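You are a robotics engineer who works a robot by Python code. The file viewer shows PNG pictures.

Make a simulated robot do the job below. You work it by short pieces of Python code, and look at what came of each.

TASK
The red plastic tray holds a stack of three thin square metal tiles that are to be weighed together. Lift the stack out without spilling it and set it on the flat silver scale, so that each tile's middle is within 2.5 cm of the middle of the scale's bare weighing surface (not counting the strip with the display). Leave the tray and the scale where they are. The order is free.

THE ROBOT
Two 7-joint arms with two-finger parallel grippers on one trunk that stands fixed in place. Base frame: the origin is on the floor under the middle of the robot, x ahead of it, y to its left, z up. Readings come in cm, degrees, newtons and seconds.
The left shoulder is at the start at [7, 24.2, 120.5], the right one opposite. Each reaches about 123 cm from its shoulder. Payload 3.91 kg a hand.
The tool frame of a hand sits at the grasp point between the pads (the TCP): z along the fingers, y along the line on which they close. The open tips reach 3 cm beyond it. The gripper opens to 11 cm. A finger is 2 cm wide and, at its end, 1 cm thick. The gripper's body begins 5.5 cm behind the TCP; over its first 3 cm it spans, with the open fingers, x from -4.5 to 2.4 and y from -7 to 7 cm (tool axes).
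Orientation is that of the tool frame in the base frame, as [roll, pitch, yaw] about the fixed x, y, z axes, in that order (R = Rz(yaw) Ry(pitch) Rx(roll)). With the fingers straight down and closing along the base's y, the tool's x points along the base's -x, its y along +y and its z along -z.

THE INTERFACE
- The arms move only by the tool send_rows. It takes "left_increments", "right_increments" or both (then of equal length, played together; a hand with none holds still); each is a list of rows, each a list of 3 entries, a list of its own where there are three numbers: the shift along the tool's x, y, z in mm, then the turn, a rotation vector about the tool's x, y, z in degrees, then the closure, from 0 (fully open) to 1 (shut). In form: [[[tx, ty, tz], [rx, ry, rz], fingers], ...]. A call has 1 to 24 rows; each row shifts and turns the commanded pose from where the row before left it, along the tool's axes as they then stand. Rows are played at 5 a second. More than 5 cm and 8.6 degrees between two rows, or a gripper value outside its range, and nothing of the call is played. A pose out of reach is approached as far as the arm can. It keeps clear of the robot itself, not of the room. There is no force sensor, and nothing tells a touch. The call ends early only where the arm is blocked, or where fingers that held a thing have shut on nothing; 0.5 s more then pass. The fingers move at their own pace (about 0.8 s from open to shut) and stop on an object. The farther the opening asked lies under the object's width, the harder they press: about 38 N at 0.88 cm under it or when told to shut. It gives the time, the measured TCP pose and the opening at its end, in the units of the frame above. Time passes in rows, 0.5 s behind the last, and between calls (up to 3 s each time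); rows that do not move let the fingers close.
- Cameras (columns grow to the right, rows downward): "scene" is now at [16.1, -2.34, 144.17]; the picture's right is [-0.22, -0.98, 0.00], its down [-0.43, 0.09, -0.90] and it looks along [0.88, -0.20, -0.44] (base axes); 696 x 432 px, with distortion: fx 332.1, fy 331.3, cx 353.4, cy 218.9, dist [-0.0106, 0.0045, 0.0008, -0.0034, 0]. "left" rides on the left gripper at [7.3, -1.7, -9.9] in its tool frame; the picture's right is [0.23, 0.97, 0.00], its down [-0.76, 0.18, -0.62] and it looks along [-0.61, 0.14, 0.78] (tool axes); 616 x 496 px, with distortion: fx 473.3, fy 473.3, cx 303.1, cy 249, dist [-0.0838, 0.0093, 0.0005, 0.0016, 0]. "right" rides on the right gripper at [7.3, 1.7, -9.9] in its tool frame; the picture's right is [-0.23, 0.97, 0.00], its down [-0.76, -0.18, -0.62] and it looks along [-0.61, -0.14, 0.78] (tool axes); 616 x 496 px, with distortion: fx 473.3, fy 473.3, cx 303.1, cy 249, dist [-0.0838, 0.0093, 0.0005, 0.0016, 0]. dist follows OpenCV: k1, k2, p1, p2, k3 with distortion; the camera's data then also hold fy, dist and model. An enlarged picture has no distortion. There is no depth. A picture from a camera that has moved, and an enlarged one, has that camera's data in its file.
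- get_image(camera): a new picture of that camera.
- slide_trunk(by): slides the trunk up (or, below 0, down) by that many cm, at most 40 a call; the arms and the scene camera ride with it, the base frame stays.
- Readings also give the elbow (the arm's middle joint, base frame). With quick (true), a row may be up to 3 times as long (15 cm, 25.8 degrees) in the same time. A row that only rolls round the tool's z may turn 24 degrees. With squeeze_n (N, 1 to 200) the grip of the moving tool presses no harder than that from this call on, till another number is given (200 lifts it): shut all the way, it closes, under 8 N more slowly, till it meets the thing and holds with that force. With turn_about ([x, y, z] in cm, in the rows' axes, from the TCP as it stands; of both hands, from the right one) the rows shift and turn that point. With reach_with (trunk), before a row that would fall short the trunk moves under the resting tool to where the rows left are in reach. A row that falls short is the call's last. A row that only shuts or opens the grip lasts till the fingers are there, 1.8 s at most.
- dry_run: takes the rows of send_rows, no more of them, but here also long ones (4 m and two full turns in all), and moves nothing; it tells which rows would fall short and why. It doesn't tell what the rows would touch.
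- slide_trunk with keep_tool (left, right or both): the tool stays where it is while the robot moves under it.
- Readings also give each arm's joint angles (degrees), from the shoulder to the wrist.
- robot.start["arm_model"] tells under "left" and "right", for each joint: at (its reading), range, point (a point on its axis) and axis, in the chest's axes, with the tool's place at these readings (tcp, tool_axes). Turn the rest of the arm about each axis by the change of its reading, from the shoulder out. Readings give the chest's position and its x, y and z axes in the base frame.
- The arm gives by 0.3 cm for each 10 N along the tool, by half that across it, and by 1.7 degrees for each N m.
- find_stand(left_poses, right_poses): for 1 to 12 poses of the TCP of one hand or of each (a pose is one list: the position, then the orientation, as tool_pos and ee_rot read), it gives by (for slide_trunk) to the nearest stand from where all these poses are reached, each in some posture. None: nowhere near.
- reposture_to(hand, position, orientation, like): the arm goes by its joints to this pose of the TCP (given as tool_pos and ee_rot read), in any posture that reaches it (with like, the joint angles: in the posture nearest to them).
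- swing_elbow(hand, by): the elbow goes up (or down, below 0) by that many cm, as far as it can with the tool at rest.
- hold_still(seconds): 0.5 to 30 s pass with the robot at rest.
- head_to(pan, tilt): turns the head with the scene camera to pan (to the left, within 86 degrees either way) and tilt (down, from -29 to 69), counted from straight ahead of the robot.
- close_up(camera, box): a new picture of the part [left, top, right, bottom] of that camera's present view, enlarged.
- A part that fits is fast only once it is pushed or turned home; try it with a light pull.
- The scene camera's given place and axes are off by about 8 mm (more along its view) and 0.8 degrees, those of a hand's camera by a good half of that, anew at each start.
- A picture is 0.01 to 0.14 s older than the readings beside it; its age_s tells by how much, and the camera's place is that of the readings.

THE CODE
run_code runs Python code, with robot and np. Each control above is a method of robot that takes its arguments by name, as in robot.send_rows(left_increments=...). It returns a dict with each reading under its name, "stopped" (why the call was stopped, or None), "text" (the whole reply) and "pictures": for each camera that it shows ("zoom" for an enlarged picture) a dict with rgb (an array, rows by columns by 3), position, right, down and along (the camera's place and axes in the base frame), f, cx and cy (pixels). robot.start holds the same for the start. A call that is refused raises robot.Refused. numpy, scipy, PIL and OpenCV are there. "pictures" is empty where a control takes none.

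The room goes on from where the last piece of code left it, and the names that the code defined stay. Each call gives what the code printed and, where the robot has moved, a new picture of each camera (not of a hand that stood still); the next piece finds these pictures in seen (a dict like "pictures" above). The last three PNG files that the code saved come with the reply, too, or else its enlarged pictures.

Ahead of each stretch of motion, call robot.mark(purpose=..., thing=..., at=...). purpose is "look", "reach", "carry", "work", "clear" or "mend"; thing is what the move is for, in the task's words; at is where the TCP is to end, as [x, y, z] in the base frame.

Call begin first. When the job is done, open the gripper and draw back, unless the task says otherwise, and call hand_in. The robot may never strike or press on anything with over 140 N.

Request:
begin()

```text
The code runs in /workdir/runs/start0.
clock: 0.0
left_tool_pos: [61.47, 18.27, 116.1]
left_ee_rot: [180.0, -0.1, -179.9]
left_opening: 11.0
left_joint angles: [89.7, 50.2, -71.0, 123.6, 100.1, -105.6, 74.7]
left_elbow: [44.62, 63.69, 121.7]
right_tool_pos: [56.22, -30.86, 114.79]
right_ee_rot: [180.0, -0.1, -180.0]
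right_opening: 11.01
right_joint angles: [71.0, 62.8, -49.4, 130.4, 98.6, -113.3, 66.2]
right_elbow: [33.69, -71.14, 114.24]
trunk travel left (down, up): [-65.0, 29.0]
chest position: [0.96, -0.06, 120.52]
chest axes: [[1.0, 0.0, -0.0083], [0.0, 1.0, 0.0008], [0.0083, -0.0008, 1.0]]
head pan, tilt: [-12.6, 25.3]
at 0 s; pictures: scene, right, left
```

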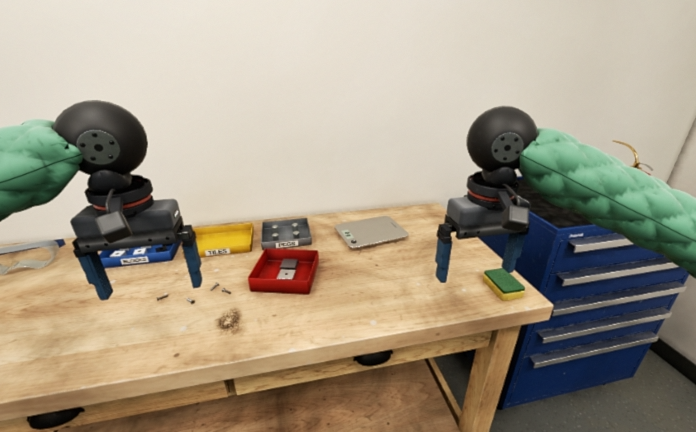

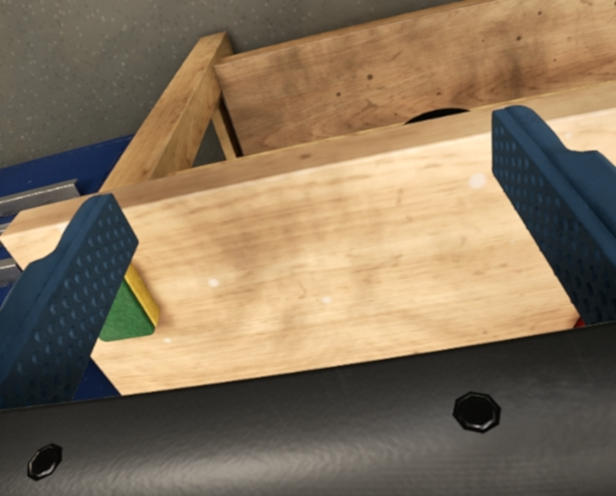

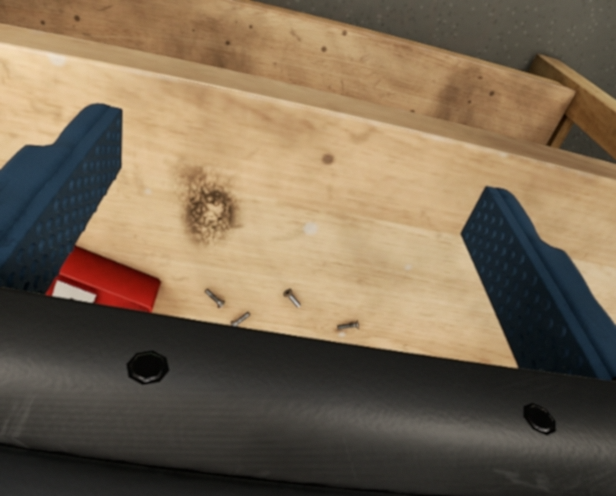

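```python
print(robot.start.keys())
for k,v in robot.start['pictures'].items():
    print(k,{a:b for a,b in v.items() if a!='rgb'})
print(robot.start['arm_model'])
from PIL import Image
z1=robot.close_up(camera='scene',box=[235,235,335,305]); print(z1['text'])
z2=robot.close_up(camera='scene',box=[320,200,420,270])
z3=robot.close_up(camera='scene',box=[180,180,440,340])
for n,z in (('z1',z1),('z2',z2),('z3',z3)):
    p=z['pictures']['zoom']; Image.fromarray(p['rgb']).save(n+'.png'); print({a:b for a,b in p.items() if a!='rgb'},p['rgb'].shape)
```

```text
dict_keys(['stopped', 'text', 'clock', 'left_tool_pos', 'left_ee_rot', 'left_opening', 'left_joint angles', 'left_elbow', 'right_tool_pos', 'right_ee_rot', 'right_opening', 'right_joint angles', 'right_elbow', 'trunk travel left (down, up)', 'chest position', 'chest axes', 'head pan, tilt', 'pictures', 'arm_model'])
scene {'position': array([ 16.1 ,  -2.34, 144.17]), 'right': array([-0.2188, -0.9758,  0.001 ]), 'down': array([-0.4252,  0.0944, -0.9002]), 'along': array([ 0.8783, -0.1974, -0.4355]), 'f': 332.1, 'cx': 353.4, 'cy': 218.9, 'fy': 331.3, 'dist': array([-0.0106,  0.0045,  0.0008, -0.0034,  0.    ]), 'model': 'radial', 'age_s': 0.025}
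right {'position': array([ 48.95, -29.1 , 124.55]), 'right': array([2.270e-01, 9.739e-01, 7.000e-04]), 'down': array([ 0.7623, -0.1781,  0.6223]), 'along': array([ 0.6061, -0.1407, -0.7828]), 'f': 473.3, 'cx': 303.1, 'cy': 249.0, 'fy': 473.3, 'dist': array([-0.0838,  0.0093,  0.0005,  0.0016,  0.    ]), 'model': 'radial', 'age_s': 0.032}
left {'position': array([ 54.28,  16.58, 126.1 ]), 'right': array([-2.288e-01,  9.735e-01,  1.000e-04]), 'down': array([0.7619, 0.179 , 0.6225]), 'along': array([ 0.606 ,  0.1426, -0.7826]), 'f': 473.3, 'cx': 303.1, 'cy': 249.0, 'fy': 473.3, 'dist': array([-0.0838,  0.0093,  0.0005,  0.0016,  0.    ]), 'model': 'radial', 'age_s': 0.025}
{'left': {'at': [89.74, 50.23, -70.99, 123.6, 100.11, -105.56, 74.75], 'range': [[-66.0, 170.0], [-23.0, 147.0], [-147.0, 147.0], [2.0, 144.0], [-164.0, 164.0], [-115.0, 115.0], [-172.0, 172.0]], 'point': [[6.0, 15.68, 0.11], [6.0, 24.35, 0.1], [16.38, 36.82, 0.13], [43.29, 63.67, 1.42], [50.76, 49.96, 6.46], [59.25, 18.43, 15.73], [59.34, 18.43, 10.23]], 'axis': [[0.0, -1.0, 0.0008], [-0.0038, 0.0008, 1.0], [-0.6398, -0.7686, -0.0018], [0.2539, -0.2091, -0.9444], [-0.2502, 0.9289, -0.273], [-0.9644, -0.2641, -0.0148], [-0.0156, 0.0008, 0.9999]], 'slides': [False, False, False, False, False, False, False], 'tcp': [59.55, 18.42, -3.27], 'tool_axes': [[-0.9999, -0.001, -0.0156], [-0.001, 1.0, -0.0008], [0.0156, -0.0008, -0.9999]]}, 'right': {'at': [71.01, 62.84, -49.37, 130.43, 98.59, -113.31, 66.21], 'range': [[-66.0, 170.0], [-23.0, 147.0], [-147.0, 147.0], [2.0, 144.0], [-164.0, 164.0], [-115.0, 115.0], [-172.0, 172.0]], 'point': [[6.0, -15.49, 0.14], [6.0, -24.15, 0.14], [13.03, -38.59, -2.2], [32.56, -70.99, -6.16], [41.63, -59.23, 0.79], [53.99, -30.68, 14.38], [54.08, -30.69, 8.88]], 'axis': [[0.0, -1.0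, 0.0008], [-0.3175, -0.0008, -0.9483], [0.4329, -0.8898, -0.1442], [-0.3085, -0.2966, 0.9038], [0.3641, 0.841, 0.4002], [0.915, -0.4031, 0.0148], [0.0155, -0.0014, -0.9999]], 'slides': [False, False, False, False, False, False, False], 'tcp': [54.29, -30.71, -4.62], 'tool_axes': [[-0.9999, -0.0003, -0.0155], [-0.0003, 1.0, -0.0014], [0.0155, -0.0014, -0.9999]]}}
6.18 times; it has an f, cx and cy of its own
{'position': array([ 16.1 ,  -2.34, 144.17]), 'right': array([-0.2188, -0.9758,  0.001 ]), 'down': array([-0.4252,  0.0944, -0.9002]), 'along': array([ 0.8783, -0.1974, -0.4355]), 'f': 2052.6, 'cx': 769.4, 'cy': -99.4, 'age_s': 0.025} (434, 696, 3)
{'position': array([ 16.1 ,  -2.34, 144.17]), 'right': array([-0.2188, -0.9758,  0.001 ]), 'down': array([-0.4252,  0.0944, -0.9002]), 'along': array([ 0.8783, -0.1974, -0.4355]), 'f': 2050.2, 'cx': 244.7, 'cy': 117.3, 'age_s': 0.025} (434, 696, 3)
{'position': array([ 16.1 ,  -2.34, 144.17]), 'right': array([-0.2188, -0.9758,  0.001 ]), 'down': array([-0.4252,  0.0944, -0.9002]), 'along': array([ 0.8783, -0.1974, -0.4355]), 'f': 888.7, 'cx': 462.8, 'cy': 106.5, 'age_s': 0.025} (434, 696, 3)
at 0 s; pictures: z1.png, z2.png, z3.png
```

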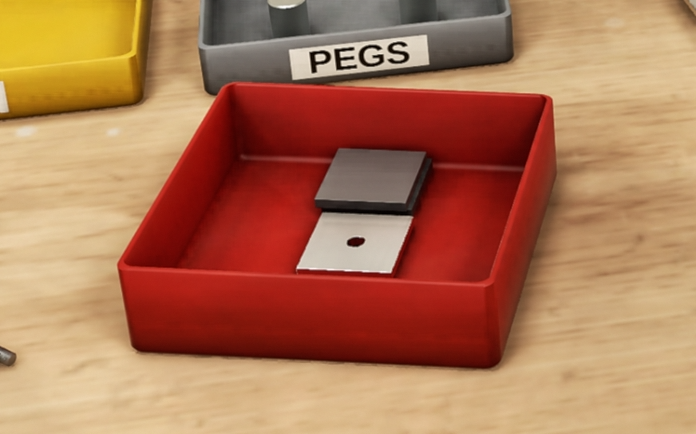

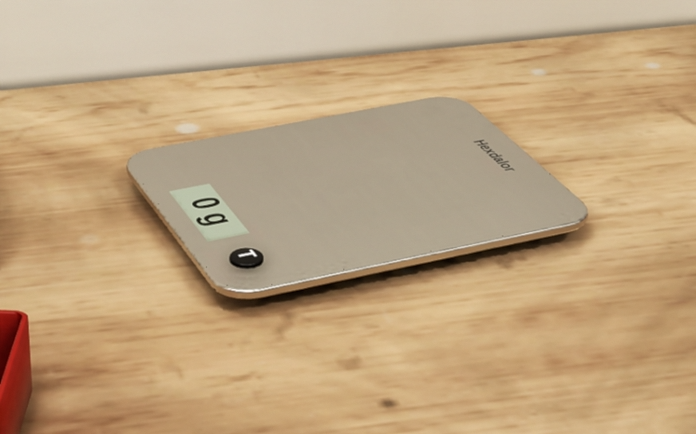

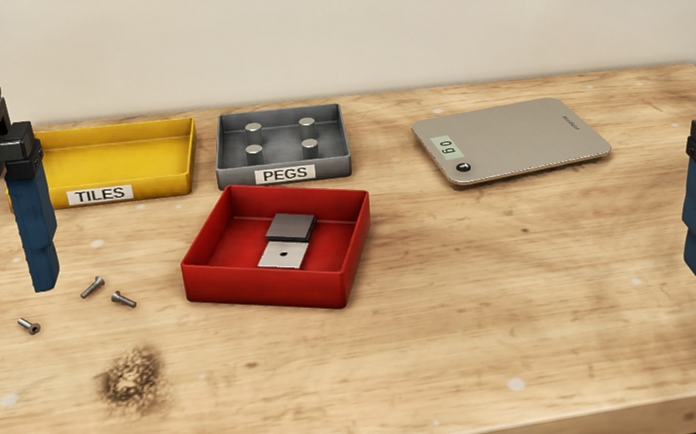

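```python
import cv2
from scipy.spatial.transform import Rotation as Rot
def ray(p,u,v):
    if 'dist' in p and p.get('dist') is not None:
        K=np.array([[p['f'],0,p['cx']],[0,p.get('fy',p['f']),p['cy']],[0,0,1.]])
        x,y=cv2.undistortPoints(np.array([[[u,v]]],float),K,np.array(p['dist'],float))[0,0]
    else:
        x,y=(u-p['cx'])/p['f'],(v-p['cy'])/p.get('fy',p['f'])
    d=np.array(p['right'])*x+np.array(p['down'])*y+np.array(p['along'])
    return np.array(p['position'],float),d/np.linalg.norm(d)
def onz(p,u,v,z):
    o,d=ray(p,u,v); return o+d*(z-o[2])/d[2]
def tri(*obs):
    A=np.zeros((3,3));b=np.zeros(3);rs=[ray(*o) for o in obs]
    for o,d in rs:
        M=np.eye(3)-np.outer(d,d);A+=M;b+=M@o
    X=np.linalg.solve(A,b)
    return X,[float(np.linalg.norm(np.cross(X-o,d))) for o,d in rs]
def proj(p,X):
    d=np.array(X,float)-p['position']; c=np.array([d@p['right'],d@p['down'],d@p['along']])
    K=np.array([[p['f'],0,p['cx']],[0,p.get('fy',p['f']),p['cy']],[0,0,1.]])
    dist=np.array(p.get('dist',np.zeros(5)),float)
    return cv2.projectPoints(c[None],np.zeros(3),np.zeros(3),K,dist)[0][0,0]
def zoom(cam,box,name):
    p=robot.close_up(camera=cam,box=box)['pictures']['zoom']; Image.fromarray(p['rgb']).save(name+'.png'); return p
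Z1=z1['pictures']['zoom'];Z2=z2['pictures']['zoom'];Z3=z3['pictures']['zoom']
Z4=zoom('scene',[140,265,260,340],'z4')
Z5=zoom('left',[30,150,380,350],'z5')
Image.fromarray(Z1['rgb'][130:290,270:460]).resize((190*5,160*5),Image.BICUBIC).save('z6.png')
print(Z5['rgb'].shape)
```

```text
(500, 616, 3)
at 0 s; pictures: z4.png, z5.png, z6.png
```

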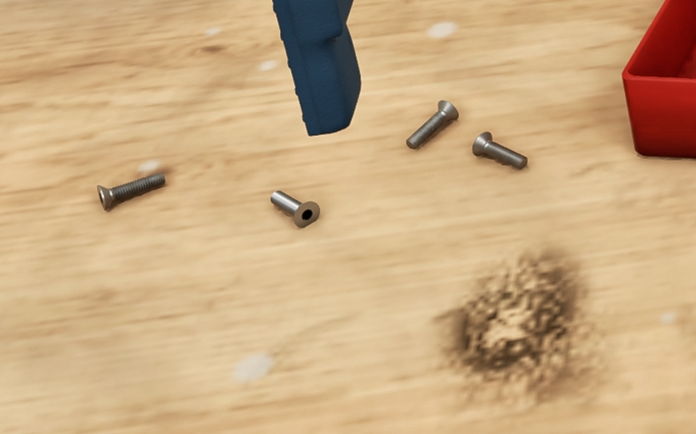

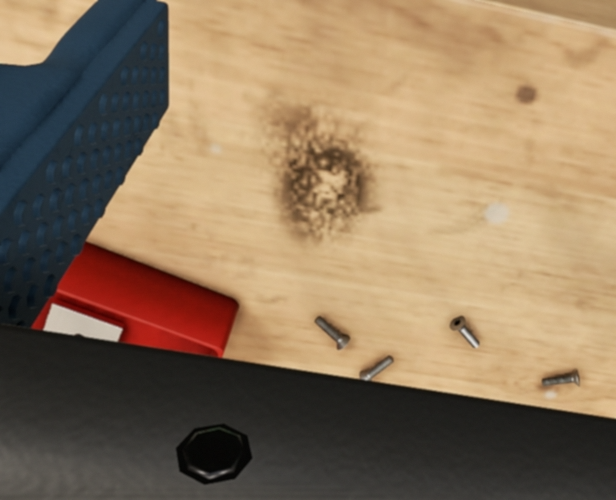

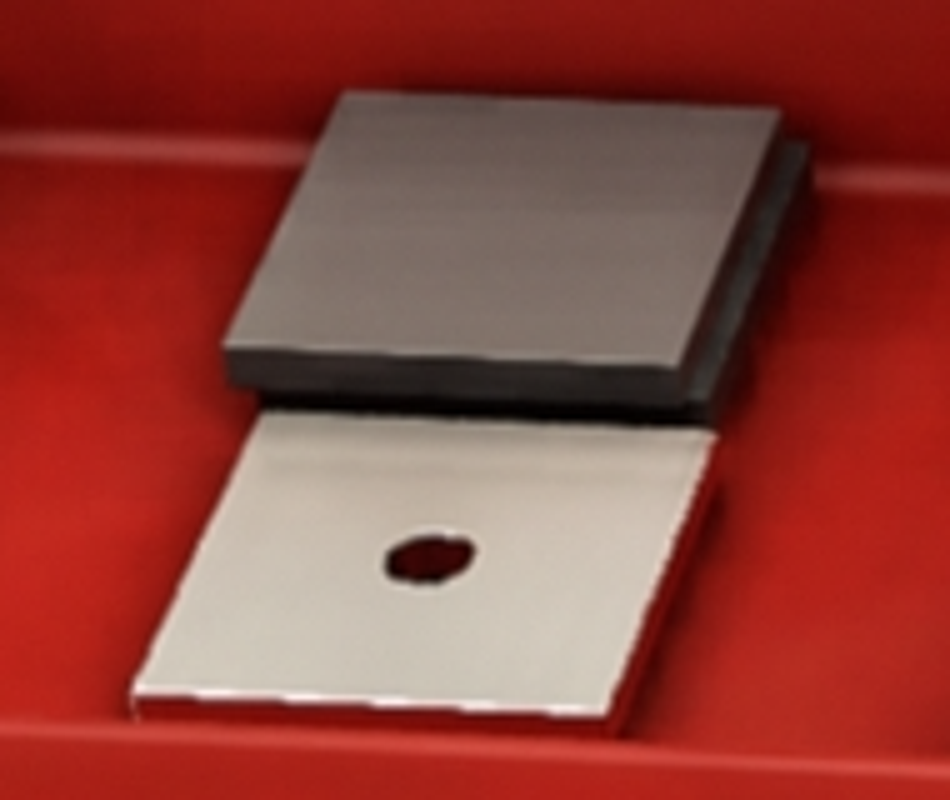

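```python
for a,b in [((307,214),(458,324)),((254,367),(497,212)),((149,166),(550,395)),((521,163),(320,320)),((412,144),(391,359)),((277,197),(476,343)),((668,318),(215,149)),((637,153),(238,301)),((160,180),(545,383))]:
    print(tri((Z4,*a),(Z5,*b)))
S=robot.start['pictures']
# plate near corners
print(tri((Z1,270+132/5,130+692/5),(Z5,123,327)))
print(tri((Z1,270+608/5,130+714/5),(Z5,52,303)))
print('white spot',tri((Z3,516,384),(S['right'],477,181)))
```

```text
(array([90.94627521, 23.20858089, 87.53800271]), [0.2748134793471416, 0.2748134793471417])
(array([81.48423082, 23.46665844, 87.54058498]), [0.3191063552445225, 0.3191063552445202])
(array([96.29144202, 31.07067777, 87.47152976]), [0.2543508619105052, 0.25435086191050094])
(array([93.12258755, 14.33622814, 87.11856954]), [0.2580952479309496, 0.2580952479309502])
(array([95.66334278, 19.5058274 , 87.16635789]), [0.2619413509646803, 0.26194135096468585])
(array([92.24918067, 24.70549569, 87.70042839]), [0.2950171361838631, 0.29501713618385716])
(array([81.09237794,  7.23067819, 87.21095378]), [0.2064009056278338, 0.20640090562784202])
(array([92.38420454,  9.02810401, 87.36857215]), [0.23656546925033603, 0.23656546925032235])
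(array([95.43661549, 30.45812458, 87.21685575]), [0.2682519855871947, 0.26825198558719415])
(array([95.86186088,  1.92768996, 88.01684895]), [0.2649407716627136, 0.26494077166270813])
(array([94.55919935, -2.32166848, 88.08566726]), [0.2124907312855006, 0.21249073128551965])
white spot (array([ 71.70670876, -19.41519577,  89.98704955]), [0.1712703151837102, 0.17127031518372704])
at 0 s; pictures: none, as the robot has not moved
```

```python
np.set_printoptions(precision=2,suppress=True)
for T in (87.2,88.5):
    print('T',T)
    st=[onz(Z1,270+u/5,130+v/5,T+1.3) for u,v in [(343,93),(781,109),(682,366),(225,345)]]
    print('stack',np.array(st),np.mean(st,0),[np.linalg.norm(st[i]-st[(i+1)%4]) for i in range(4)],[np.degrees(np.arctan2(*(st[(i+1)%4]-st[i])[[1,0]])) for i in range(4)])
    pl=[onz(Z1,270+u/5,130+v/5,T+0.6) for u,v in [(261,410),(718,431),(608,714),(132,692)]]
    print('plate',np.array(pl),np.mean(pl,0),[np.linalg.norm(pl[i]-pl[(i+1)%4]) for i in range(4)])
    print('tray bottom',onz(Z1,133,349,T),onz(Z1,499,367,T))
    for h in (4,4.5,5):
        tr=[onz(Z1,u,v,T+h) for u,v in [(227,83),(551,94),(492,284),(118,266)]]
        print(h,np.array(tr).tolist(),[np.linalg.norm(tr[i]-tr[(i+1)%4]) for i in range(4)])
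    sc=[onz(Z2,u,v,T+1.5) for u,v in [(119,154),(456,92),(600,216),(225,297)]]
    print('scale',np.array(sc),np.mean(sc,0),[np.linalg.norm(sc[i]-sc[(i+1)%4]) for i in range(4)])
```

```text
T 87.2
stack [[105.34  -0.42  88.5 ]
 [104.1   -4.65  88.5 ]
 [ 99.77  -3.41  88.5 ]
 [101.08   0.84  88.5 ]] [102.58  -1.91  88.5 ] [np.float64(4.415565591628837), np.float64(4.5034155061101035), np.float64(4.443844534100163), np.float64(4.443006055186716)] [np.float64(-106.34272994821202), np.float64(163.9473700878273), np.float64(72.87907651412874), np.float64(-16.40807862122158)]
plate [[100.95   0.57  87.8 ]
 [ 99.65  -3.69  87.8 ]
 [ 95.3   -2.4   87.8 ]
 [ 96.59   1.85  87.8 ]] [98.12 -0.92 87.8 ] [np.float64(4.4530305627191735), np.float64(4.5329967159068865), np.float64(4.446250460720398), np.float64(4.545367734824296)]
tray bottom [92.96  8.99 87.2 ] [88.23 -6.56 87.2 ]
4 [[108.36161009091816, 4.730493035548478, 91.2], [103.78714203602053, -10.958786938002666, 91.2], [88.78010086245746, -6.541596989474997, 91.2], [93.59460544426378, 9.130631638244433, 91.2]] [np.float64(16.342559899653175), np.float64(15.643620163708624), np.float64(16.395066469146823), np.float64(15.408622454886983)]
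4.5 [[107.49072458883285, 4.663752493396802, 91.7], [102.95943633434015, -10.877431577062486, 91.7], [88.09405120357076, -6.50193683288188, 91.7], [92.86311020691937, 9.022356844604218, 91.7]] [np.float64(16.188297487913946), np.float64(15.495955257500327), np.float64(16.240308431869614), np.float64(15.263175763789334)]
5 [[106.61983908674753, 4.597011951245127, 92.2], [102.13173063265975, -10.796076216122307, 92.2], [87.40800154468405, -6.46227667628876, 92.2], [92.131614969575, 8.914082050964003, 92.2]] [np.float64(16.034035076174728), np.float64(15.348290351292), np.float64(16.085550394592413), np.float64(15.11772907269166)]
scale [[124.68 -19.03  88.7 ]
 [128.66 -41.45  88.7 ]
 [111.12 -44.29  88.7 ]
 [107.02 -21.72  88.7 ]] [117.87 -31.62  88.7 ] [np.float64(22.77191220335336), np.float64(17.7762537610049), np.float64(22.93254078863521), np.float64(17.864041807728857)]
T 88.5
stack [[103.26  -0.46  89.8 ]
 [102.05  -4.6   89.8 ]
 [ 97.82  -3.38  89.8 ]
 [ 99.1    0.76  89.8 ]] [100.56  -1.92  89.8 ] [np.float64(4.312453767143164), np.float64(4.398252219637233), np.float64(4.3400723427164625), np.float64(4.339253443874643)] [np.float64(-106.34272994821208), np.float64(163.94737008782718), np.float64(72.87907651412898), np.float64(-16.408078621221605)]
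plate [[99.    0.5  89.1 ]
 [97.72 -3.66 89.1 ]
 [93.47 -2.4  89.1 ]
 [94.74  1.75 89.1 ]] [96.23 -0.95 89.1 ] [np.float64(4.35033516212426), np.float64(4.428457142895047), np.float64(4.343711422243615), np.float64(4.440542862458288)]
tray bottom [91.2   8.73 88.5 ] [86.58 -6.46 88.5 ]
4 [[106.09730778549635, 4.556967625954123, 92.5], [101.63510721165153, -10.747262999558199, 92.5], [86.99637174935205, -6.43848058233289, 92.5], [91.69271782716837, 8.849117174779874, 92.5]] [np.float64(15.941477629131196), np.float64(15.259691407567006), np.float64(15.992695572226086), np.float64(15.03046105803307)]
4.5 [[105.22642228341104, 4.490227083802448, 93.0], [100.80740150997113, -10.665907638618018, 93.0], [86.31032209046532, -6.39882042573977, 93.0], [90.96122258982399, 8.74084238113966, 93.0]] [np.float64(15.787215217391974), np.float64(15.11202650135871), np.float64(15.837937534948892), np.float64(14.885014366935398)]
5 [[104.35553678132572, 4.423486541650772, 93.5], [99.97969580829076, -10.584552277677838, 93.5], [85.62427243157862, -6.359160269146652, 93.5], [90.22972735247961, 8.632567587499443, 93.5]] [np.float64(15.63295280565275), np.float64(14.964361595150411), np.float64(15.683179497671691), np.float64(14.739567675837721)]
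scale [[122.13 -18.64  90.  ]
 [126.03 -40.53  90.  ]
 [108.89 -43.3   90.  ]
 [104.89 -21.27  90.  ]] [115.48 -30.93  90.  ] [np.float64(22.238227583480278), np.float64(17.359647849894284), np.float64(22.395091662526937), np.float64(17.445378487915484)]
at 0 s; pictures: none, as the robot has not moved
```

```python
def Rtool(yaw,tilt):
    R0=np.array([[-1,0,0],[0,1,0],[0,0,-1.]])
    return Rot.from_euler('z',yaw,degrees=True).as_matrix()@Rot.from_euler('y',-tilt,degrees=True).as_matrix()@R0
def eul(R): return Rot.from_matrix(R).as_euler('xyz',degrees=True)
def Rof(e): return Rot.from_euler('xyz',e,degrees=True).as_matrix()
print(Rtool(0,30))
for tx in (115.5,118,120):
  for t in (0,10,15,20,25,30,35):
    R=Rtool(-5,t); p=np.array([tx,-34,89.5])-R[:,2]*2.3
    try:
        r=robot.find_stand(right_poses=[list(map(float,p))+list(map(float,eul(R)))]); print(tx,t,r['text'])
    except Exception as e: print(tx,t,e)
Z7=zoom('scene',[420,180,550,295],'z7')
Z8=zoom('scene',[60,190,220,310],'z8')
Z9=zoom('right',[440,80,616,260],'z9')
```

```text
[[-0.87  0.    0.5 ]
 [ 0.    1.    0.  ]
 [-0.5   0.   -0.87]]
115.5 0 by: None
115.5 10 by: None
115.5 15 by: None
115.5 20 by: None
115.5 25 by: None
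115.5 30 by: -10.0
115.5 35 by: -10.0
118 0 by: None
118 10 by: None
118 15 by: None
118 20 by: None
118 25 by: None
118 30 by: None
118 35 by: None
120 0 by: None
120 10 by: None
120 15 by: None
120 20 by: None
120 25 by: None
120 30 by: None
120 35 by: None
at 0 s; pictures: scene, z7.png, z8.png, z9.png
```

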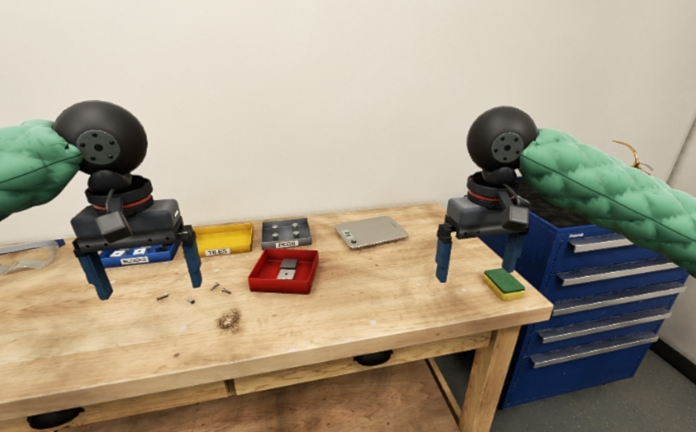

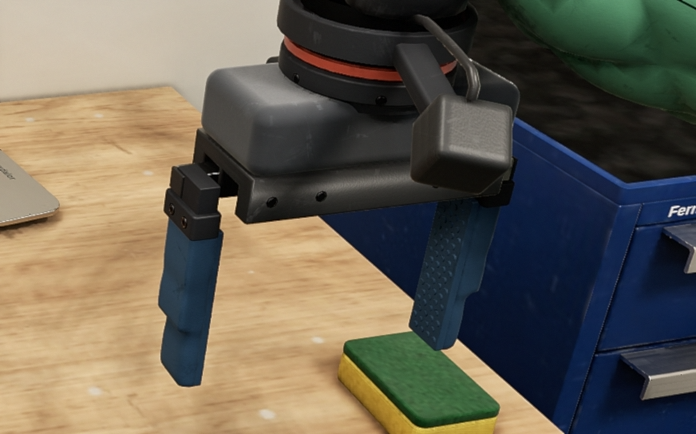

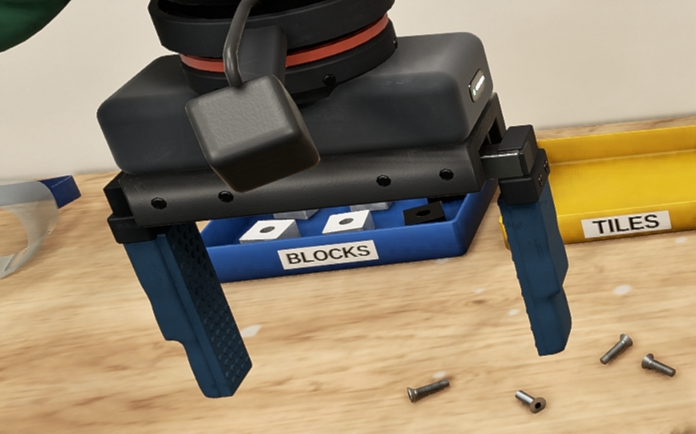

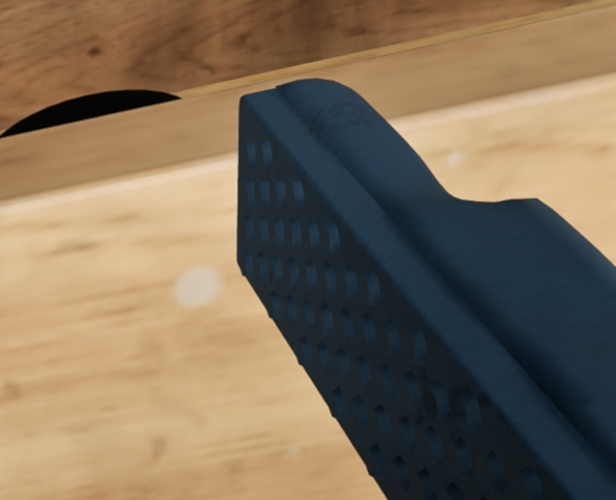

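```python
def projN(p,X):
    d=np.array(X,float)-p['position']; c=np.stack([d@p['right'],d@p['down'],d@p['along']],-1)
    x=c[...,0]/c[...,2];y=c[...,1]/c[...,2]
    k=np.array(p.get('dist',np.zeros(5)),float); r2=x*x+y*y
    f=1+k[0]*r2+k[1]*r2**2
    xd=x*f+2*k[2]*x*y+k[3]*(r2+2*x*x); yd=y*f+k[2]*(r2+2*y*y)+2*k[3]*x*y
    return np.stack([xd*p['f']+p['cx'],yd*p.get('fy',p['f'])+p['cy']],-1)
def ortho(p,z,x0,x1,y0,y1,s):
    xs=np.arange(x1,x0,-1/s); ys=np.arange(y1,y0,-1/s)
    X,Y=np.meshgrid(xs,ys,indexing='ij')
    uv=projN(p,np.stack([X,Y,np.full_like(X,z)],-1)).astype(np.float32)
    return cv2.remap(p['rgb'],uv[...,0],uv[...,1],cv2.INTER_CUBIC)
ZA=zoom('scene',[350,245,560,375],'za')
ZB=zoom('right',[0,150,310,400],'zb')
ZC=zoom('right',[260,100,570,350],'zc')
```

```text
at 0 s; pictures: za.png, zb.png, zc.png
```

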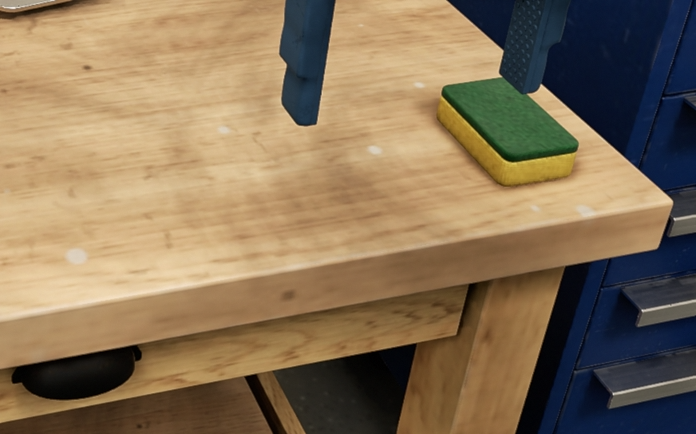

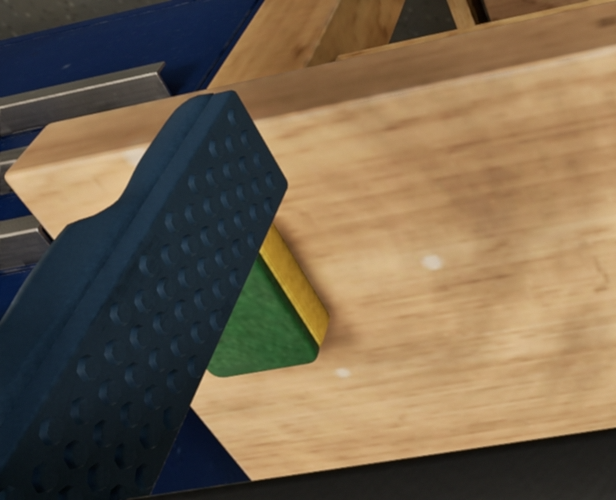

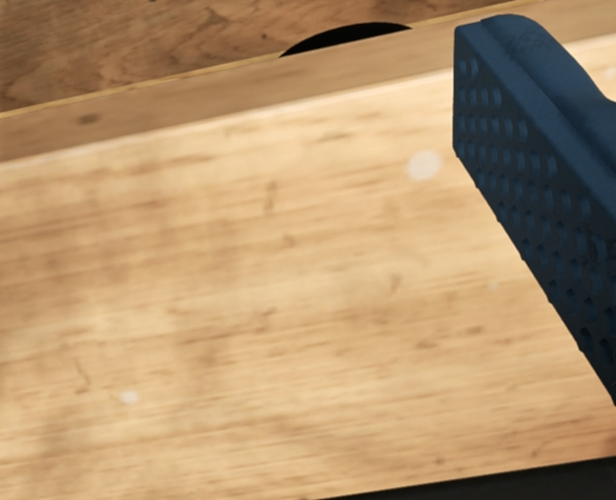

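```python
from scipy.optimize import least_squares
ZD=zoom('left',[40,80,200,210],'zd'); ZE=zoom('left',[420,160,580,290],'ze')
st0=robot.start
TL=(np.array(st0['left_tool_pos']),Rof(st0['left_ee_rot'])); TR=(np.array(st0['right_tool_pos']),Rof(st0['right_ee_rot']))
for nm,p,T_ in (('Z9',Z9,TR),('ZB',ZB,TR),('Z7',Z7,TR),('Z8',Z8,TL),('ZD',ZD,TL),('ZE',ZE,TL)):
    print(nm,[(sx,sy,proj(p,T_[0]+T_[1]@np.array([sx,sy*5.5,3]))) for sx in (1,-1) for sy in (1,-1)])
for a,b,Zb in [((77,256),(424,165),ZC),((223,130),(129,397),ZC),((375,150),(432,263),ZB),((419,85),(343,373),ZB),((671,203),(5,176),ZB),((290,295),(88,119),ZC)]:
    print(tri((ZA,*a),(Zb,*b)))
```

```text
Z9 [(1, 1, array([208.59, 107.69])), (1, -1, array([-749.97,  311.74])), (-1, 1, array([207.78, 270.21])), (-1, -1, array([-678.01,  443.09]))]
ZB [(1, 1, array([944.94, -60.82])), (1, -1, array([260.15,  84.96])), (-1, 1, array([944.37,  55.29])), (-1, -1, array([311.56, 178.79]))]
Z7 [(1, 1, array([176.91, 389.4 ])), (1, -1, array([405.7, 356.5])), (-1, 1, array([156.55, 362.41])), (-1, -1, array([379.05, 331.55]))]
Z8 [(1, 1, array([223.89, 398.09])), (1, -1, array([522.93, 359.82])), (-1, 1, array([245.04, 366.93])), (-1, -1, array([532.93, 331.3 ]))]
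ZD [(1, 1, array([1628.17,  398.7 ])), (1, -1, array([335.55, 121.42])), (-1, 1, array([1532.15,  577.65])), (-1, -1, array([336.9 , 342.54]))]
ZE [(1, 1, array([218.21,  97.27])), (1, -1, array([-1097.19,  -184.9 ])), (-1, 1, array([120.51, 279.37])), (-1, -1, array([-1095.81,    40.12]))]
(array([ 71.56, -19.42,  90.11]), [0.18872219917058677, 0.18872219917059724])
(array([ 81.59, -34.38,  90.98]), [0.12200153570299686, 0.12200153570300809])
(array([ 76.44, -44.53,  91.32]), [0.33684947861719866, 0.3368494786171921])
(array([ 81.43, -51.04,  93.01]), [0.3295984823819164, 0.3295984823819126])
(array([ 68.9 , -65.59,  88.  ]), [0.41701825284458305, 0.41701825284455296])
(array([ 67.23, -33.43,  87.74]), [0.34269644549544614, 0.3426964454954407])
at 0 s; pictures: zd.png, ze.png
```

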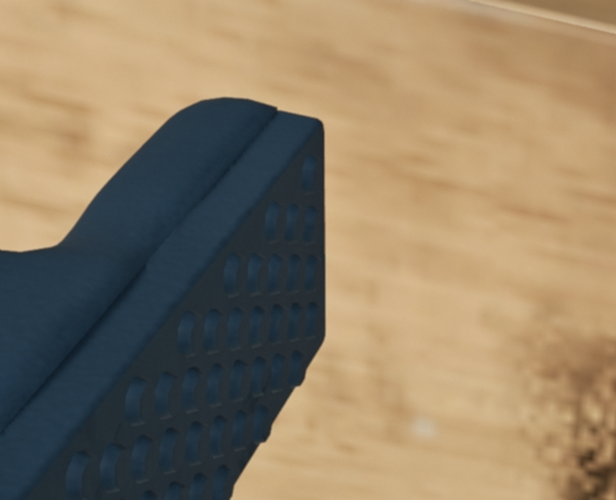

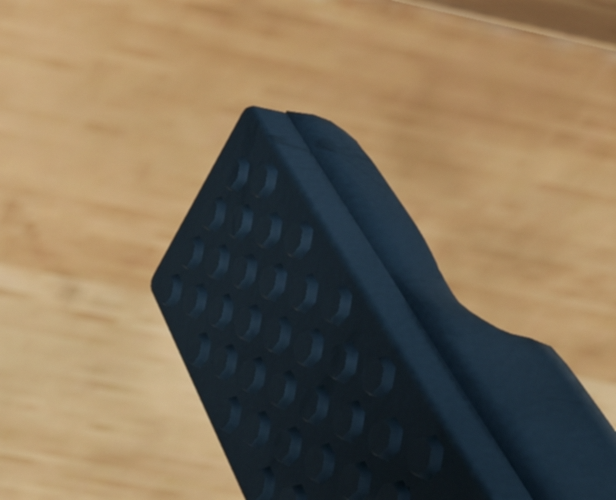

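```python
def corr(p,d):
    # d: shift (cm) and turn (deg) in the camera's own axes
    A=np.stack([p['right'],p['down'],p['along']],1)
    U,_,Vt=np.linalg.svd(A);A=U@Vt
    A2=A@Rot.from_rotvec(np.radians(d[3:])).as_matrix()
    q=dict(p);q['position']=p['position']+A@d[:3];q['right'],q['down'],q['along']=A2.T
    return q
tips=[('r',Z9,TR,1,1,239,95),('r',Z9,TR,-1,1,237,262),('r',ZB,TR,1,-1,236,90),('r',ZB,TR,-1,-1,288,185),
('l',ZD,TL,1,-1,324,120),('l',ZD,TL,-1,-1,325,338),('l',ZE,TL,1,1,248,104),('l',ZE,TL,-1,1,150,286),
('s',Z7,TR,1,-1,438,351),('s',Z7,TR,-1,-1,408,329),('s',Z7,TR,1,1,201,385),('s',Z8,TL,1,1,232,397),('s',Z8,TL,-1,1,252,367),('s',Z8,TL,1,-1,539,356)]
feats=[] # (height above table or None, [(cam,pic,u,v)])
for (a,b),h in zip([((307,214),(458,324)),((254,367),(497,212)),((149,166),(550,395)),((521,163),(320,320)),((412,144),(391,359)),((277,197),(476,343)),((668,318),(215,149)),((637,153),(238,301)),((160,180),(545,383))],[None,0,0,None,None,None,0,None,None]):
    feats.append((h,[('s',Z4,*a),('l',Z5,*b)]))
feats.append((None,[('s',Z1,270+132/5,130+692/5),('l',Z5,123,327)]))
feats.append((None,[('s',Z1,270+608/5,130+714/5),('l',Z5,52,303)]))
for a,b,Zb,h in [((77,256),(424,165),ZC,0),((223,130),(129,397),ZC,0),((375,150),(432,263),ZB,0),((419,85),(343,373),ZB,0),((290,295),(88,119),ZC,None)]:
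    feats.append((h,[('s',ZA,*a),('r',Zb,*b)]))
def BA(feats,tips,verbose=True):
    X0=[tri(*[o[1:] for o in f[1]])[0] for f in feats]
    x0=np.concatenate([np.zeros(18),[88,1,5.55,3],np.ravel(X0)])
    def res(x):
        D={'s':x[:6],'l':x[6:12],'r':x[12:18]};T,w,g,tz=x[18:22];P=x[22:].reshape(-1,3)
        r=[x[:6]/np.array([.45,.45,.8,.5,.5,.5]),x[6:12]/np.array([.27,.27,.45,.3,.3,.3]),x[12:18]/np.array([.27,.27,.45,.3,.3,.3]),[(w-1)/.05,(g-5.55)/.07,(tz-3)/.06]]
        for c,p,T_,sx,sy,u,v in tips:
            r.append((projN(corr(p,D[c]),T_[0]+T_[1]@np.array([sx*w,sy*g,tz]))-[u,v])/(3 if c=='s' else 2))
        for (h,ob),X in zip(feats,P):
            for c,p,u,v in ob: r.append((projN(corr(p,D[c]),X)-[u,v])/(1.0 if h is not None else 1.8))
            if h is not None: r.append([(X[2]-T-h)/.01])
        return np.concatenate(r)
    s=least_squares(res,x0)
    C=np.linalg.inv(s.jac.T@s.jac); sd=np.sqrt(np.diag(C))
    if verbose:
        print('cost',2*s.cost,len(s.fun)-len(x0)); print('s',s.x[:6],sd[:6]);print('l',s.x[6:12]);print('r',s.x[12:18],sd[12:18]);print('T,w,g,tz',s.x[18:22],sd[18:22])
    return s,sd
s,sd=BA(feats,tips)
DS=s.x[:6];DR=s.x[12:18];T=s.x[18]
def report():
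    c1=corr(Z1,DS);c2=corr(Z2,DS)
    st=[onz(c1,270+u/5,130+v/5,T+1.3) for u,v in [(343,93),(781,109),(682,366),(225,345)]]
    print('stack',np.mean(st,0),np.array([np.linalg.norm(st[i]-st[(i+1)%4]) for i in range(4)]),np.array([np.degrees(np.arctan2(*(st[(i+1)%4]-st[i])[[1,0]])) for i in range(4)]))
    print('tray bottom',onz(c1,133,349,T),onz(c1,499,367,T))
    print('rim',np.array([onz(c1,u,v,T+4.4) for u,v in [(227,83),(551,94),(492,284),(118,266)]]))
    sc=[onz(c2,u,v,T+1.5) for u,v in [(119,154),(456,92),(600,216),(225,297)]]
    print('scale',np.array(sc),np.mean(sc,0),np.array([np.linalg.norm(sc[i]-sc[(i+1)%4]) for i in range(4)]))
report()
```

```text
cost 20.0143993967929 50
s [-0.77 -0.06  0.8  -0.36 -0.12  0.08] [0.17 0.19 0.11 0.19 0.13 0.09]
l [-0.14 -0.03  0.2   0.05  0.15 -0.  ]
r [ 0.05 -0.12  0.66 -0.18 -0.01  0.21] [0.05 0.06 0.11 0.2  0.18 0.11]
T,w,g,tz [88.23  0.97  5.61  2.98] [0.19 0.01 0.04 0.06]
stack [100.39  -1.04  89.53] [4.28 4.32 4.31 4.26] [-106.42  163.88   72.82  -16.51]
tray bottom [91.23  9.53 88.23] [86.63 -5.56 88.23]
rim [[105.14   5.32  92.63]
 [100.73  -9.72  92.63]
 [ 86.48  -5.52  92.63]
 [ 91.12   9.54  92.63]]
scale [[121.44 -17.52  89.73]
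 [125.12 -39.08  89.73]
 [108.38 -41.89  89.73]
 [104.55 -20.17  89.73]] [114.87 -29.67  89.73] [21.86 16.98 22.05 17.1 ]
at 0 s; pictures: none, as the robot has not moved
```

```python
c2=corr(Z2,DS)
sc=np.array([onz(c2,u,v,T+1.5) for u,v in [(119,154),(456,92),(600,216),(225,297)]]);SC=sc.mean(0)
eL=(sc[1]+sc[2]-sc[0]-sc[3]);eL/=np.linalg.norm(eL);eW=np.cross([0,0,1],eL)
for u,v in [(169,191),(209,184),(249,232),(208,240),(246,258)]:
    q=onz(c2,u,v,T+1.5)-SC;print(q@eL,q@eW)
M=SC+eL*2.3;print(M,eL,eW)
for dx in (0,-.5,-1,0.7):
  for t in (22,24,26,28,30,32):
    R=Rtool(-4,t); p=M+[dx-0.3,0,0]-R@np.array([1,0,3.])
    r=robot.find_stand(right_poses=[list(map(float,p))+list(map(float,eul(R)))]); print(dx,t,p,r['text'])
def row(P0,R0,P1,R1,g):
    return [[float(a) for a in R0.T@(P1-P0)*10],[float(a) for a in Rot.from_matrix(R0.T@R1).as_rotvec(degrees=True)],float(g)]
for t in (15,20,24,28):
    R=Rtool(-4,t); p=M+[-0.3,0,0]-R@np.array([1,0,3.])
    Rg=Rtool(-16.4,t); pg=np.array([100.1,-1,88.5])-Rg@np.array([1,0,3.])
    print(t,robot.dry_run(right_increments=[row(*TR,pg,Rg,0),row(pg,Rg,p,R,0)])['text'])
```

```text
-9.757126732485014 3.2076702760435456
-7.390877642090215 3.125383860238692
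-7.415958800579879 -2.8038748120802524
-9.770260436576146 -2.768645925283659
-8.62580461829019 -5.312110301742232
[115.27 -31.93  89.73] [ 0.17 -0.99  0.  ] [ 0.99  0.17 -0.  ]
0 22 [114.77 -31.92  92.88] by: None
0 24 [114.66 -31.91  92.87] by: None
0 26 [114.55 -31.9   92.86] by: None
0 28 [114.44 -31.9   92.84] by: -10.0
0 30 [114.33 -31.89  92.82] by: 0.0
0 32 [114.23 -31.88  92.8 ] by: 0.0
-0.5 22 [114.27 -31.92  92.88] by: None
-0.5 24 [114.16 -31.91  92.87] by: None
-0.5 26 [114.05 -31.9   92.86] by: -10.0
-0.5 28 [113.94 -31.9   92.84] by: 0.0
-0.5 30 [113.83 -31.89  92.82] by: 0.0
-0.5 32 [113.73 -31.88  92.8 ] by: 0.0
-1 22 [113.77 -31.92  92.88] by: None
-1 24 [113.66 -31.91  92.87] by: None
-1 26 [113.55 -31.9   92.86] by: -10.0
-1 28 [113.44 -31.9   92.84] by: 0.0
-1 30 [113.33 -31.89  92.82] by: 0.0
-1 32 [113.23 -31.88  92.8 ] by: 0.0
0.7 22 [115.47 -31.92  92.88] by: None
0.7 24 [115.36 -31.91  92.87] by: None
0.7 26 [115.25 -31.9   92.86] by: None
0.7 28 [115.14 -31.9   92.84] by: None
0.7 30 [115.03 -31.89  92.82] by: -10.0
0.7 32 [114.93 -31.88  92.8 ] by: 0.0
15 every row is in reach
20 every row is in reach
24 every row is in reach
28 every row is in reach
at 0 s; pictures: scene
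```

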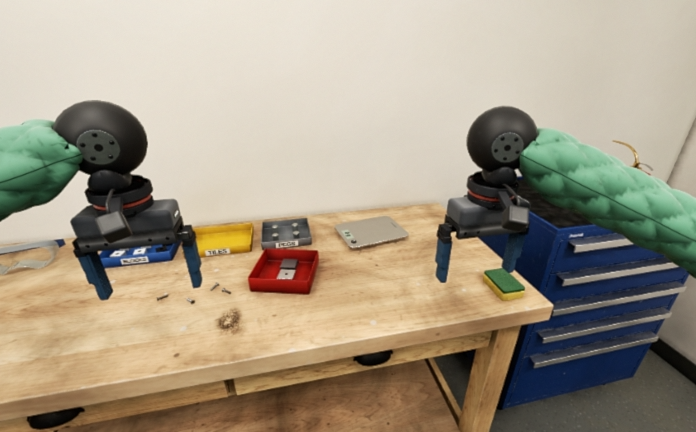

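```python
from scipy.spatial.transform import Slerp
TILT=24
CORNER=np.array([1,0,3.])
cmd={'P':TR[0].copy(),'R':TR[1].copy(),'g':0.0}
def plan(P1,R1,g1,n,via=None):
    P0,R0,g0=cmd['P'],cmd['R'],cmd['g']
    sl=Slerp([0,1],Rot.from_matrix([R0,R1]))
    C=[P0]+([np.array(v,float) for v in via] if via else [])+[np.array(P1,float)]
    def bez(t):
        q=list(C)
        while len(q)>1: q=[a*(1-t)+b*t for a,b in zip(q[:-1],q[1:])]
        return q[0]
    out=[]
    for i in range(1,n+1):
        t=min(1,0.5-0.5*np.cos(np.pi*i/n))
        out.append((bez(t),sl(t).as_matrix(),g0+(g1-g0)*t))
    return out
def torows(poses):
    rows=[];P,R=cmd['P'],cmd['R']
    for P1,R1,g in poses:
        rows.append(row(P,R,P1,R1,g));P,R=P1,R1
    return rows
def go(poses,**kw):
    global last
    last=robot.send_rows(right_increments=torows(poses),**kw)
    cmd['P'],cmd['R'],cmd['g']=poses[-1]
    print(last['text']);print('stopped',last['stopped'],'cmd',cmd['P'],eul(cmd['R']))
    return last
Rg=Rtool(-16.4,TILT)
Pg=np.array([100.2,-1.0,88.5])-Rg@CORNER
Ph=Pg-Rg[:,2]*7.5
ps=plan(Ph,Rg,0.36,19,via=[(TR[0]+Ph)/2+[0,2,3]])
print(Ph,robot.dry_run(right_increments=torows(ps))['text'])
robot.mark(purpose='reach',thing='stack of three metal tiles',at=[float(a) for a in Pg])
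r=go(ps)
```

```text
[96.98 -0.05 98.5 ] every row is in reach
clock: 5.2
left_tool_pos: [61.47, 18.36, 116.17]
left_ee_rot: [180.0, -0.1, -180.0]
left_opening: 11.0
left_joint angles: [89.9, 50.2, -70.9, 124.0, 100.3, -105.7, 75.2]
left_elbow: [44.42, 63.48, 121.63]
right_tool_pos: [96.73, -0.1, 98.86]
right_ee_rot: [179.9, 23.9, 163.8]
right_opening: 6.98
right_joint angles: [82.0, 19.2, -81.2, 78.3, 57.8, -87.4, 74.1]
right_elbow: [58.7, -38.69, 113.75]
right joints allow a turn about the tool's z of: [140.0, -250.0]
trunk travel left (down, up): [-65.0, 29.0]
chest position: [1.34, 0.14, 120.43]
chest axes: [[0.9999, 0.0, -0.0107], [0.0, 1.0, -0.0019], [0.0107, 0.0019, 0.9999]]
head pan, tilt: [-12.6, 25.3]
stopped None cmd [96.98 -0.05 98.5 ] [180.   24.  163.6]
at 5 s; pictures: scene, right
```

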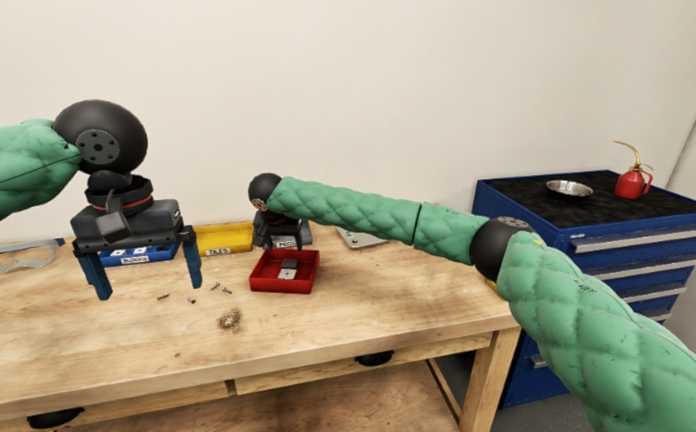

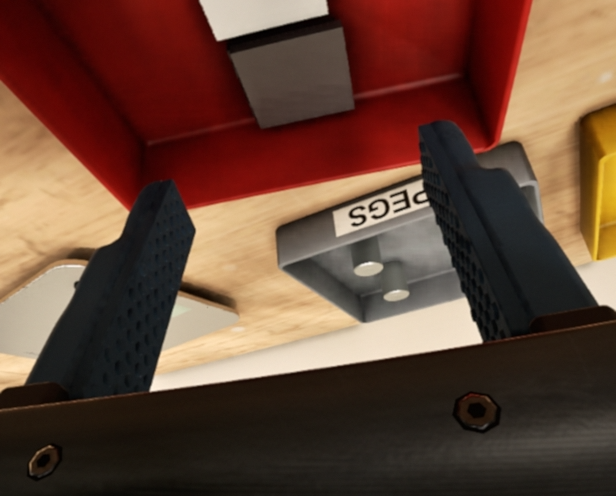

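```python
H1=seen['right'];S1=seen['scene']
print({a:b for a,b in H1.items() if a!='rgb'})
g=robot.get_image(camera='right');print(g['text'],g.keys())
HA=zoom('right',[195,0,375,145],'ha')
HB=zoom('right',[270,130,550,330],'hb')
SB=zoom('scene',[235,215,335,295],'sb')
print({a:b for a,b in HA.items() if a!='rgb'})
```

```text
{'position': array([ 87.06,   4.55, 104.74]), 'right': array([0.47, 0.88, 0.09]), 'down': array([ 0.38, -0.29,  0.88]), 'along': array([ 0.8 , -0.38, -0.47]), 'f': 473.3, 'cx': 303.1, 'cy': 249.0, 'fy': 473.3, 'dist': array([-0.08,  0.01,  0.  ,  0.  ,  0.  ]), 'model': 'radial', 'age_s': 0.037}
taken dict_keys(['stopped', 'text', 'taken', 'pictures'])
{'position': array([ 87.06,   4.55, 104.74]), 'right': array([0.47, 0.88, 0.09]), 'down': array([ 0.38, -0.29,  0.88]), 'along': array([ 0.8 , -0.38, -0.47]), 'f': 1557.1, 'cx': 370.7, 'cy': 844.1, 'age_s': 0.037}
at 5 s; pictures: ha.png, hb.png, sb.png
```

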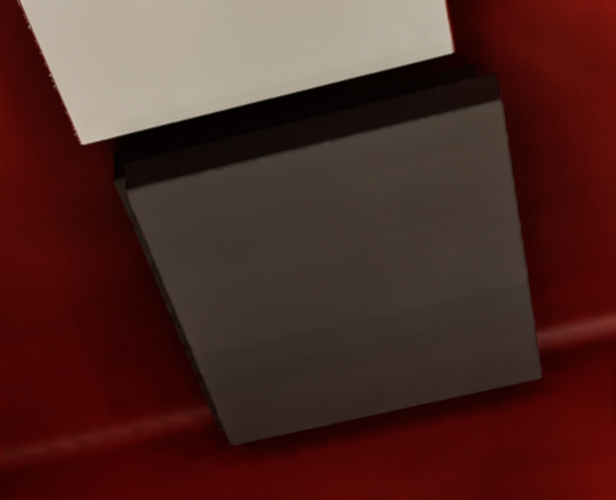

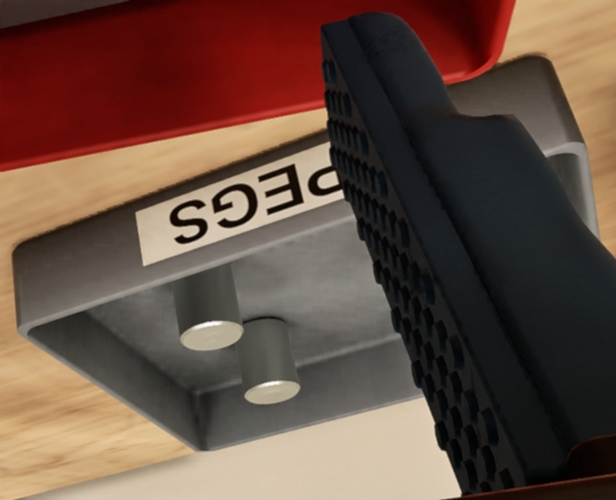

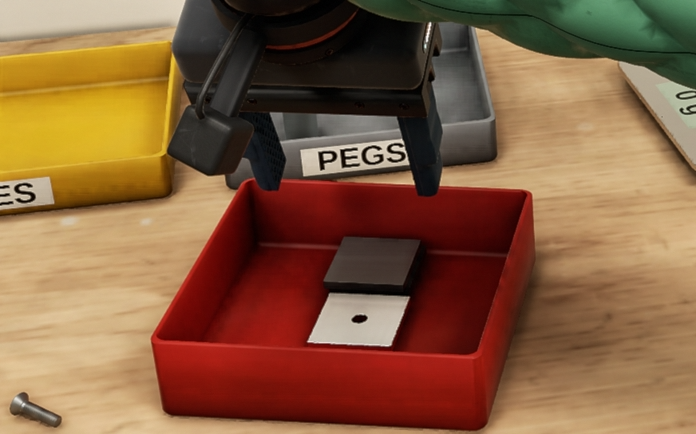

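```python
np.set_printoptions(precision=3,suppress=True)
def axes(p): return np.stack([p['right'],p['down'],p['along']],1)
p0=S['right'];Atool=TR[1].T@axes(p0);ctool=TR[1].T@(p0['position']-TR[0]);print(ctool,Atool)
def toolof(p):
    R=axes(p)@Atool.T;U,_,Vt=np.linalg.svd(R);R=U@Vt
    return p['position']-R@ctool,R
T1=toolof(H1);print(T1[0],eul(T1[1]));print({a:b for a,b in SB.items() if a!='rgb'})
def gam(im,g=0.45): return (255*(im/255.)**g).astype(np.uint8)
HC=zoom('right',[205,10,305,90],'hc')
HD=zoom('right',[280,0,380,80],'hd')
Image.fromarray(gam(np.hstack([HC['rgb'],HD['rgb']])[::-1,::-1])).save('hc.png')
HE=zoom('right',[130,150,230,250],'he')
Image.fromarray(gam(SB['rgb'][220:360,290:440],0.55)).resize((900,840),Image.BICUBIC).save('hd.png')
feats2=list(feats)
zz=lambda u,v:(270+(u+.5)/5-.5,130+(v+.5)/5-.5)
for a,b in zip([(343,93),(781,109),(682,366),(225,345),(261,410),(718,431)],[(542,378),(232,446),(126,189),(501,99),(454,51),(82,145)]):
    feats2.append((None,[('s',Z1,*zz(*a)),('r',HA,*b)]))
s,sd=BA(feats2,tips);P=s.x[22:].reshape(-1,3)[-6:];print(P,sd[-3:]);print(P[:4].mean(0),[np.linalg.norm(P[i]-P[(i+1)%4]) for i in range(4)])
```

```text
[ 7.287  1.76  -9.747] [[-0.227 -0.761 -0.607]
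 [ 0.974 -0.178 -0.141]
 [-0.001 -0.624  0.782]]
[96.763 -0.086 98.777] [179.968  23.883 163.851]
{'position': array([ 16.44,  -1.95, 144.18]), 'right': array([-0.219, -0.976,  0.004]), 'down': array([-0.427,  0.092, -0.899]), 'along': array([ 0.877, -0.199, -0.437]), 'f': 1797.6, 'cx': 717.2, 'cy': 21.3, 'age_s': 0.031}
cost 21.143305550976677 56
s [-0.745 -0.169  0.849 -0.496 -0.153  0.062] [0.162 0.146 0.097 0.113 0.119 0.087]
l [-0.156 -0.013  0.243  0.156  0.218  0.018]
r [ 0.046 -0.107  0.704 -0.083  0.007  0.189] [0.052 0.061 0.1   0.173 0.173 0.112]
T,w,g,tz [88.127  0.971  5.594  2.991] [0.16  0.01  0.037 0.057]
[[102.652   0.444  89.66 ]
 [101.508  -3.624  89.595]
 [ 97.456  -2.418  89.536]
 [ 98.606   1.654  89.644]
 [ 98.136   1.377  89.203]
 [ 97.03   -2.692  89.077]] [0.13  0.089 0.2  ]
[100.056  -0.986  89.609] [np.float64(4.226152874075825), np.float64(4.228451981020052), np.float64(4.231965101126749), np.float64(4.222219798350646)]
at 5 s; pictures: hc.png, he.png, hd.png
```

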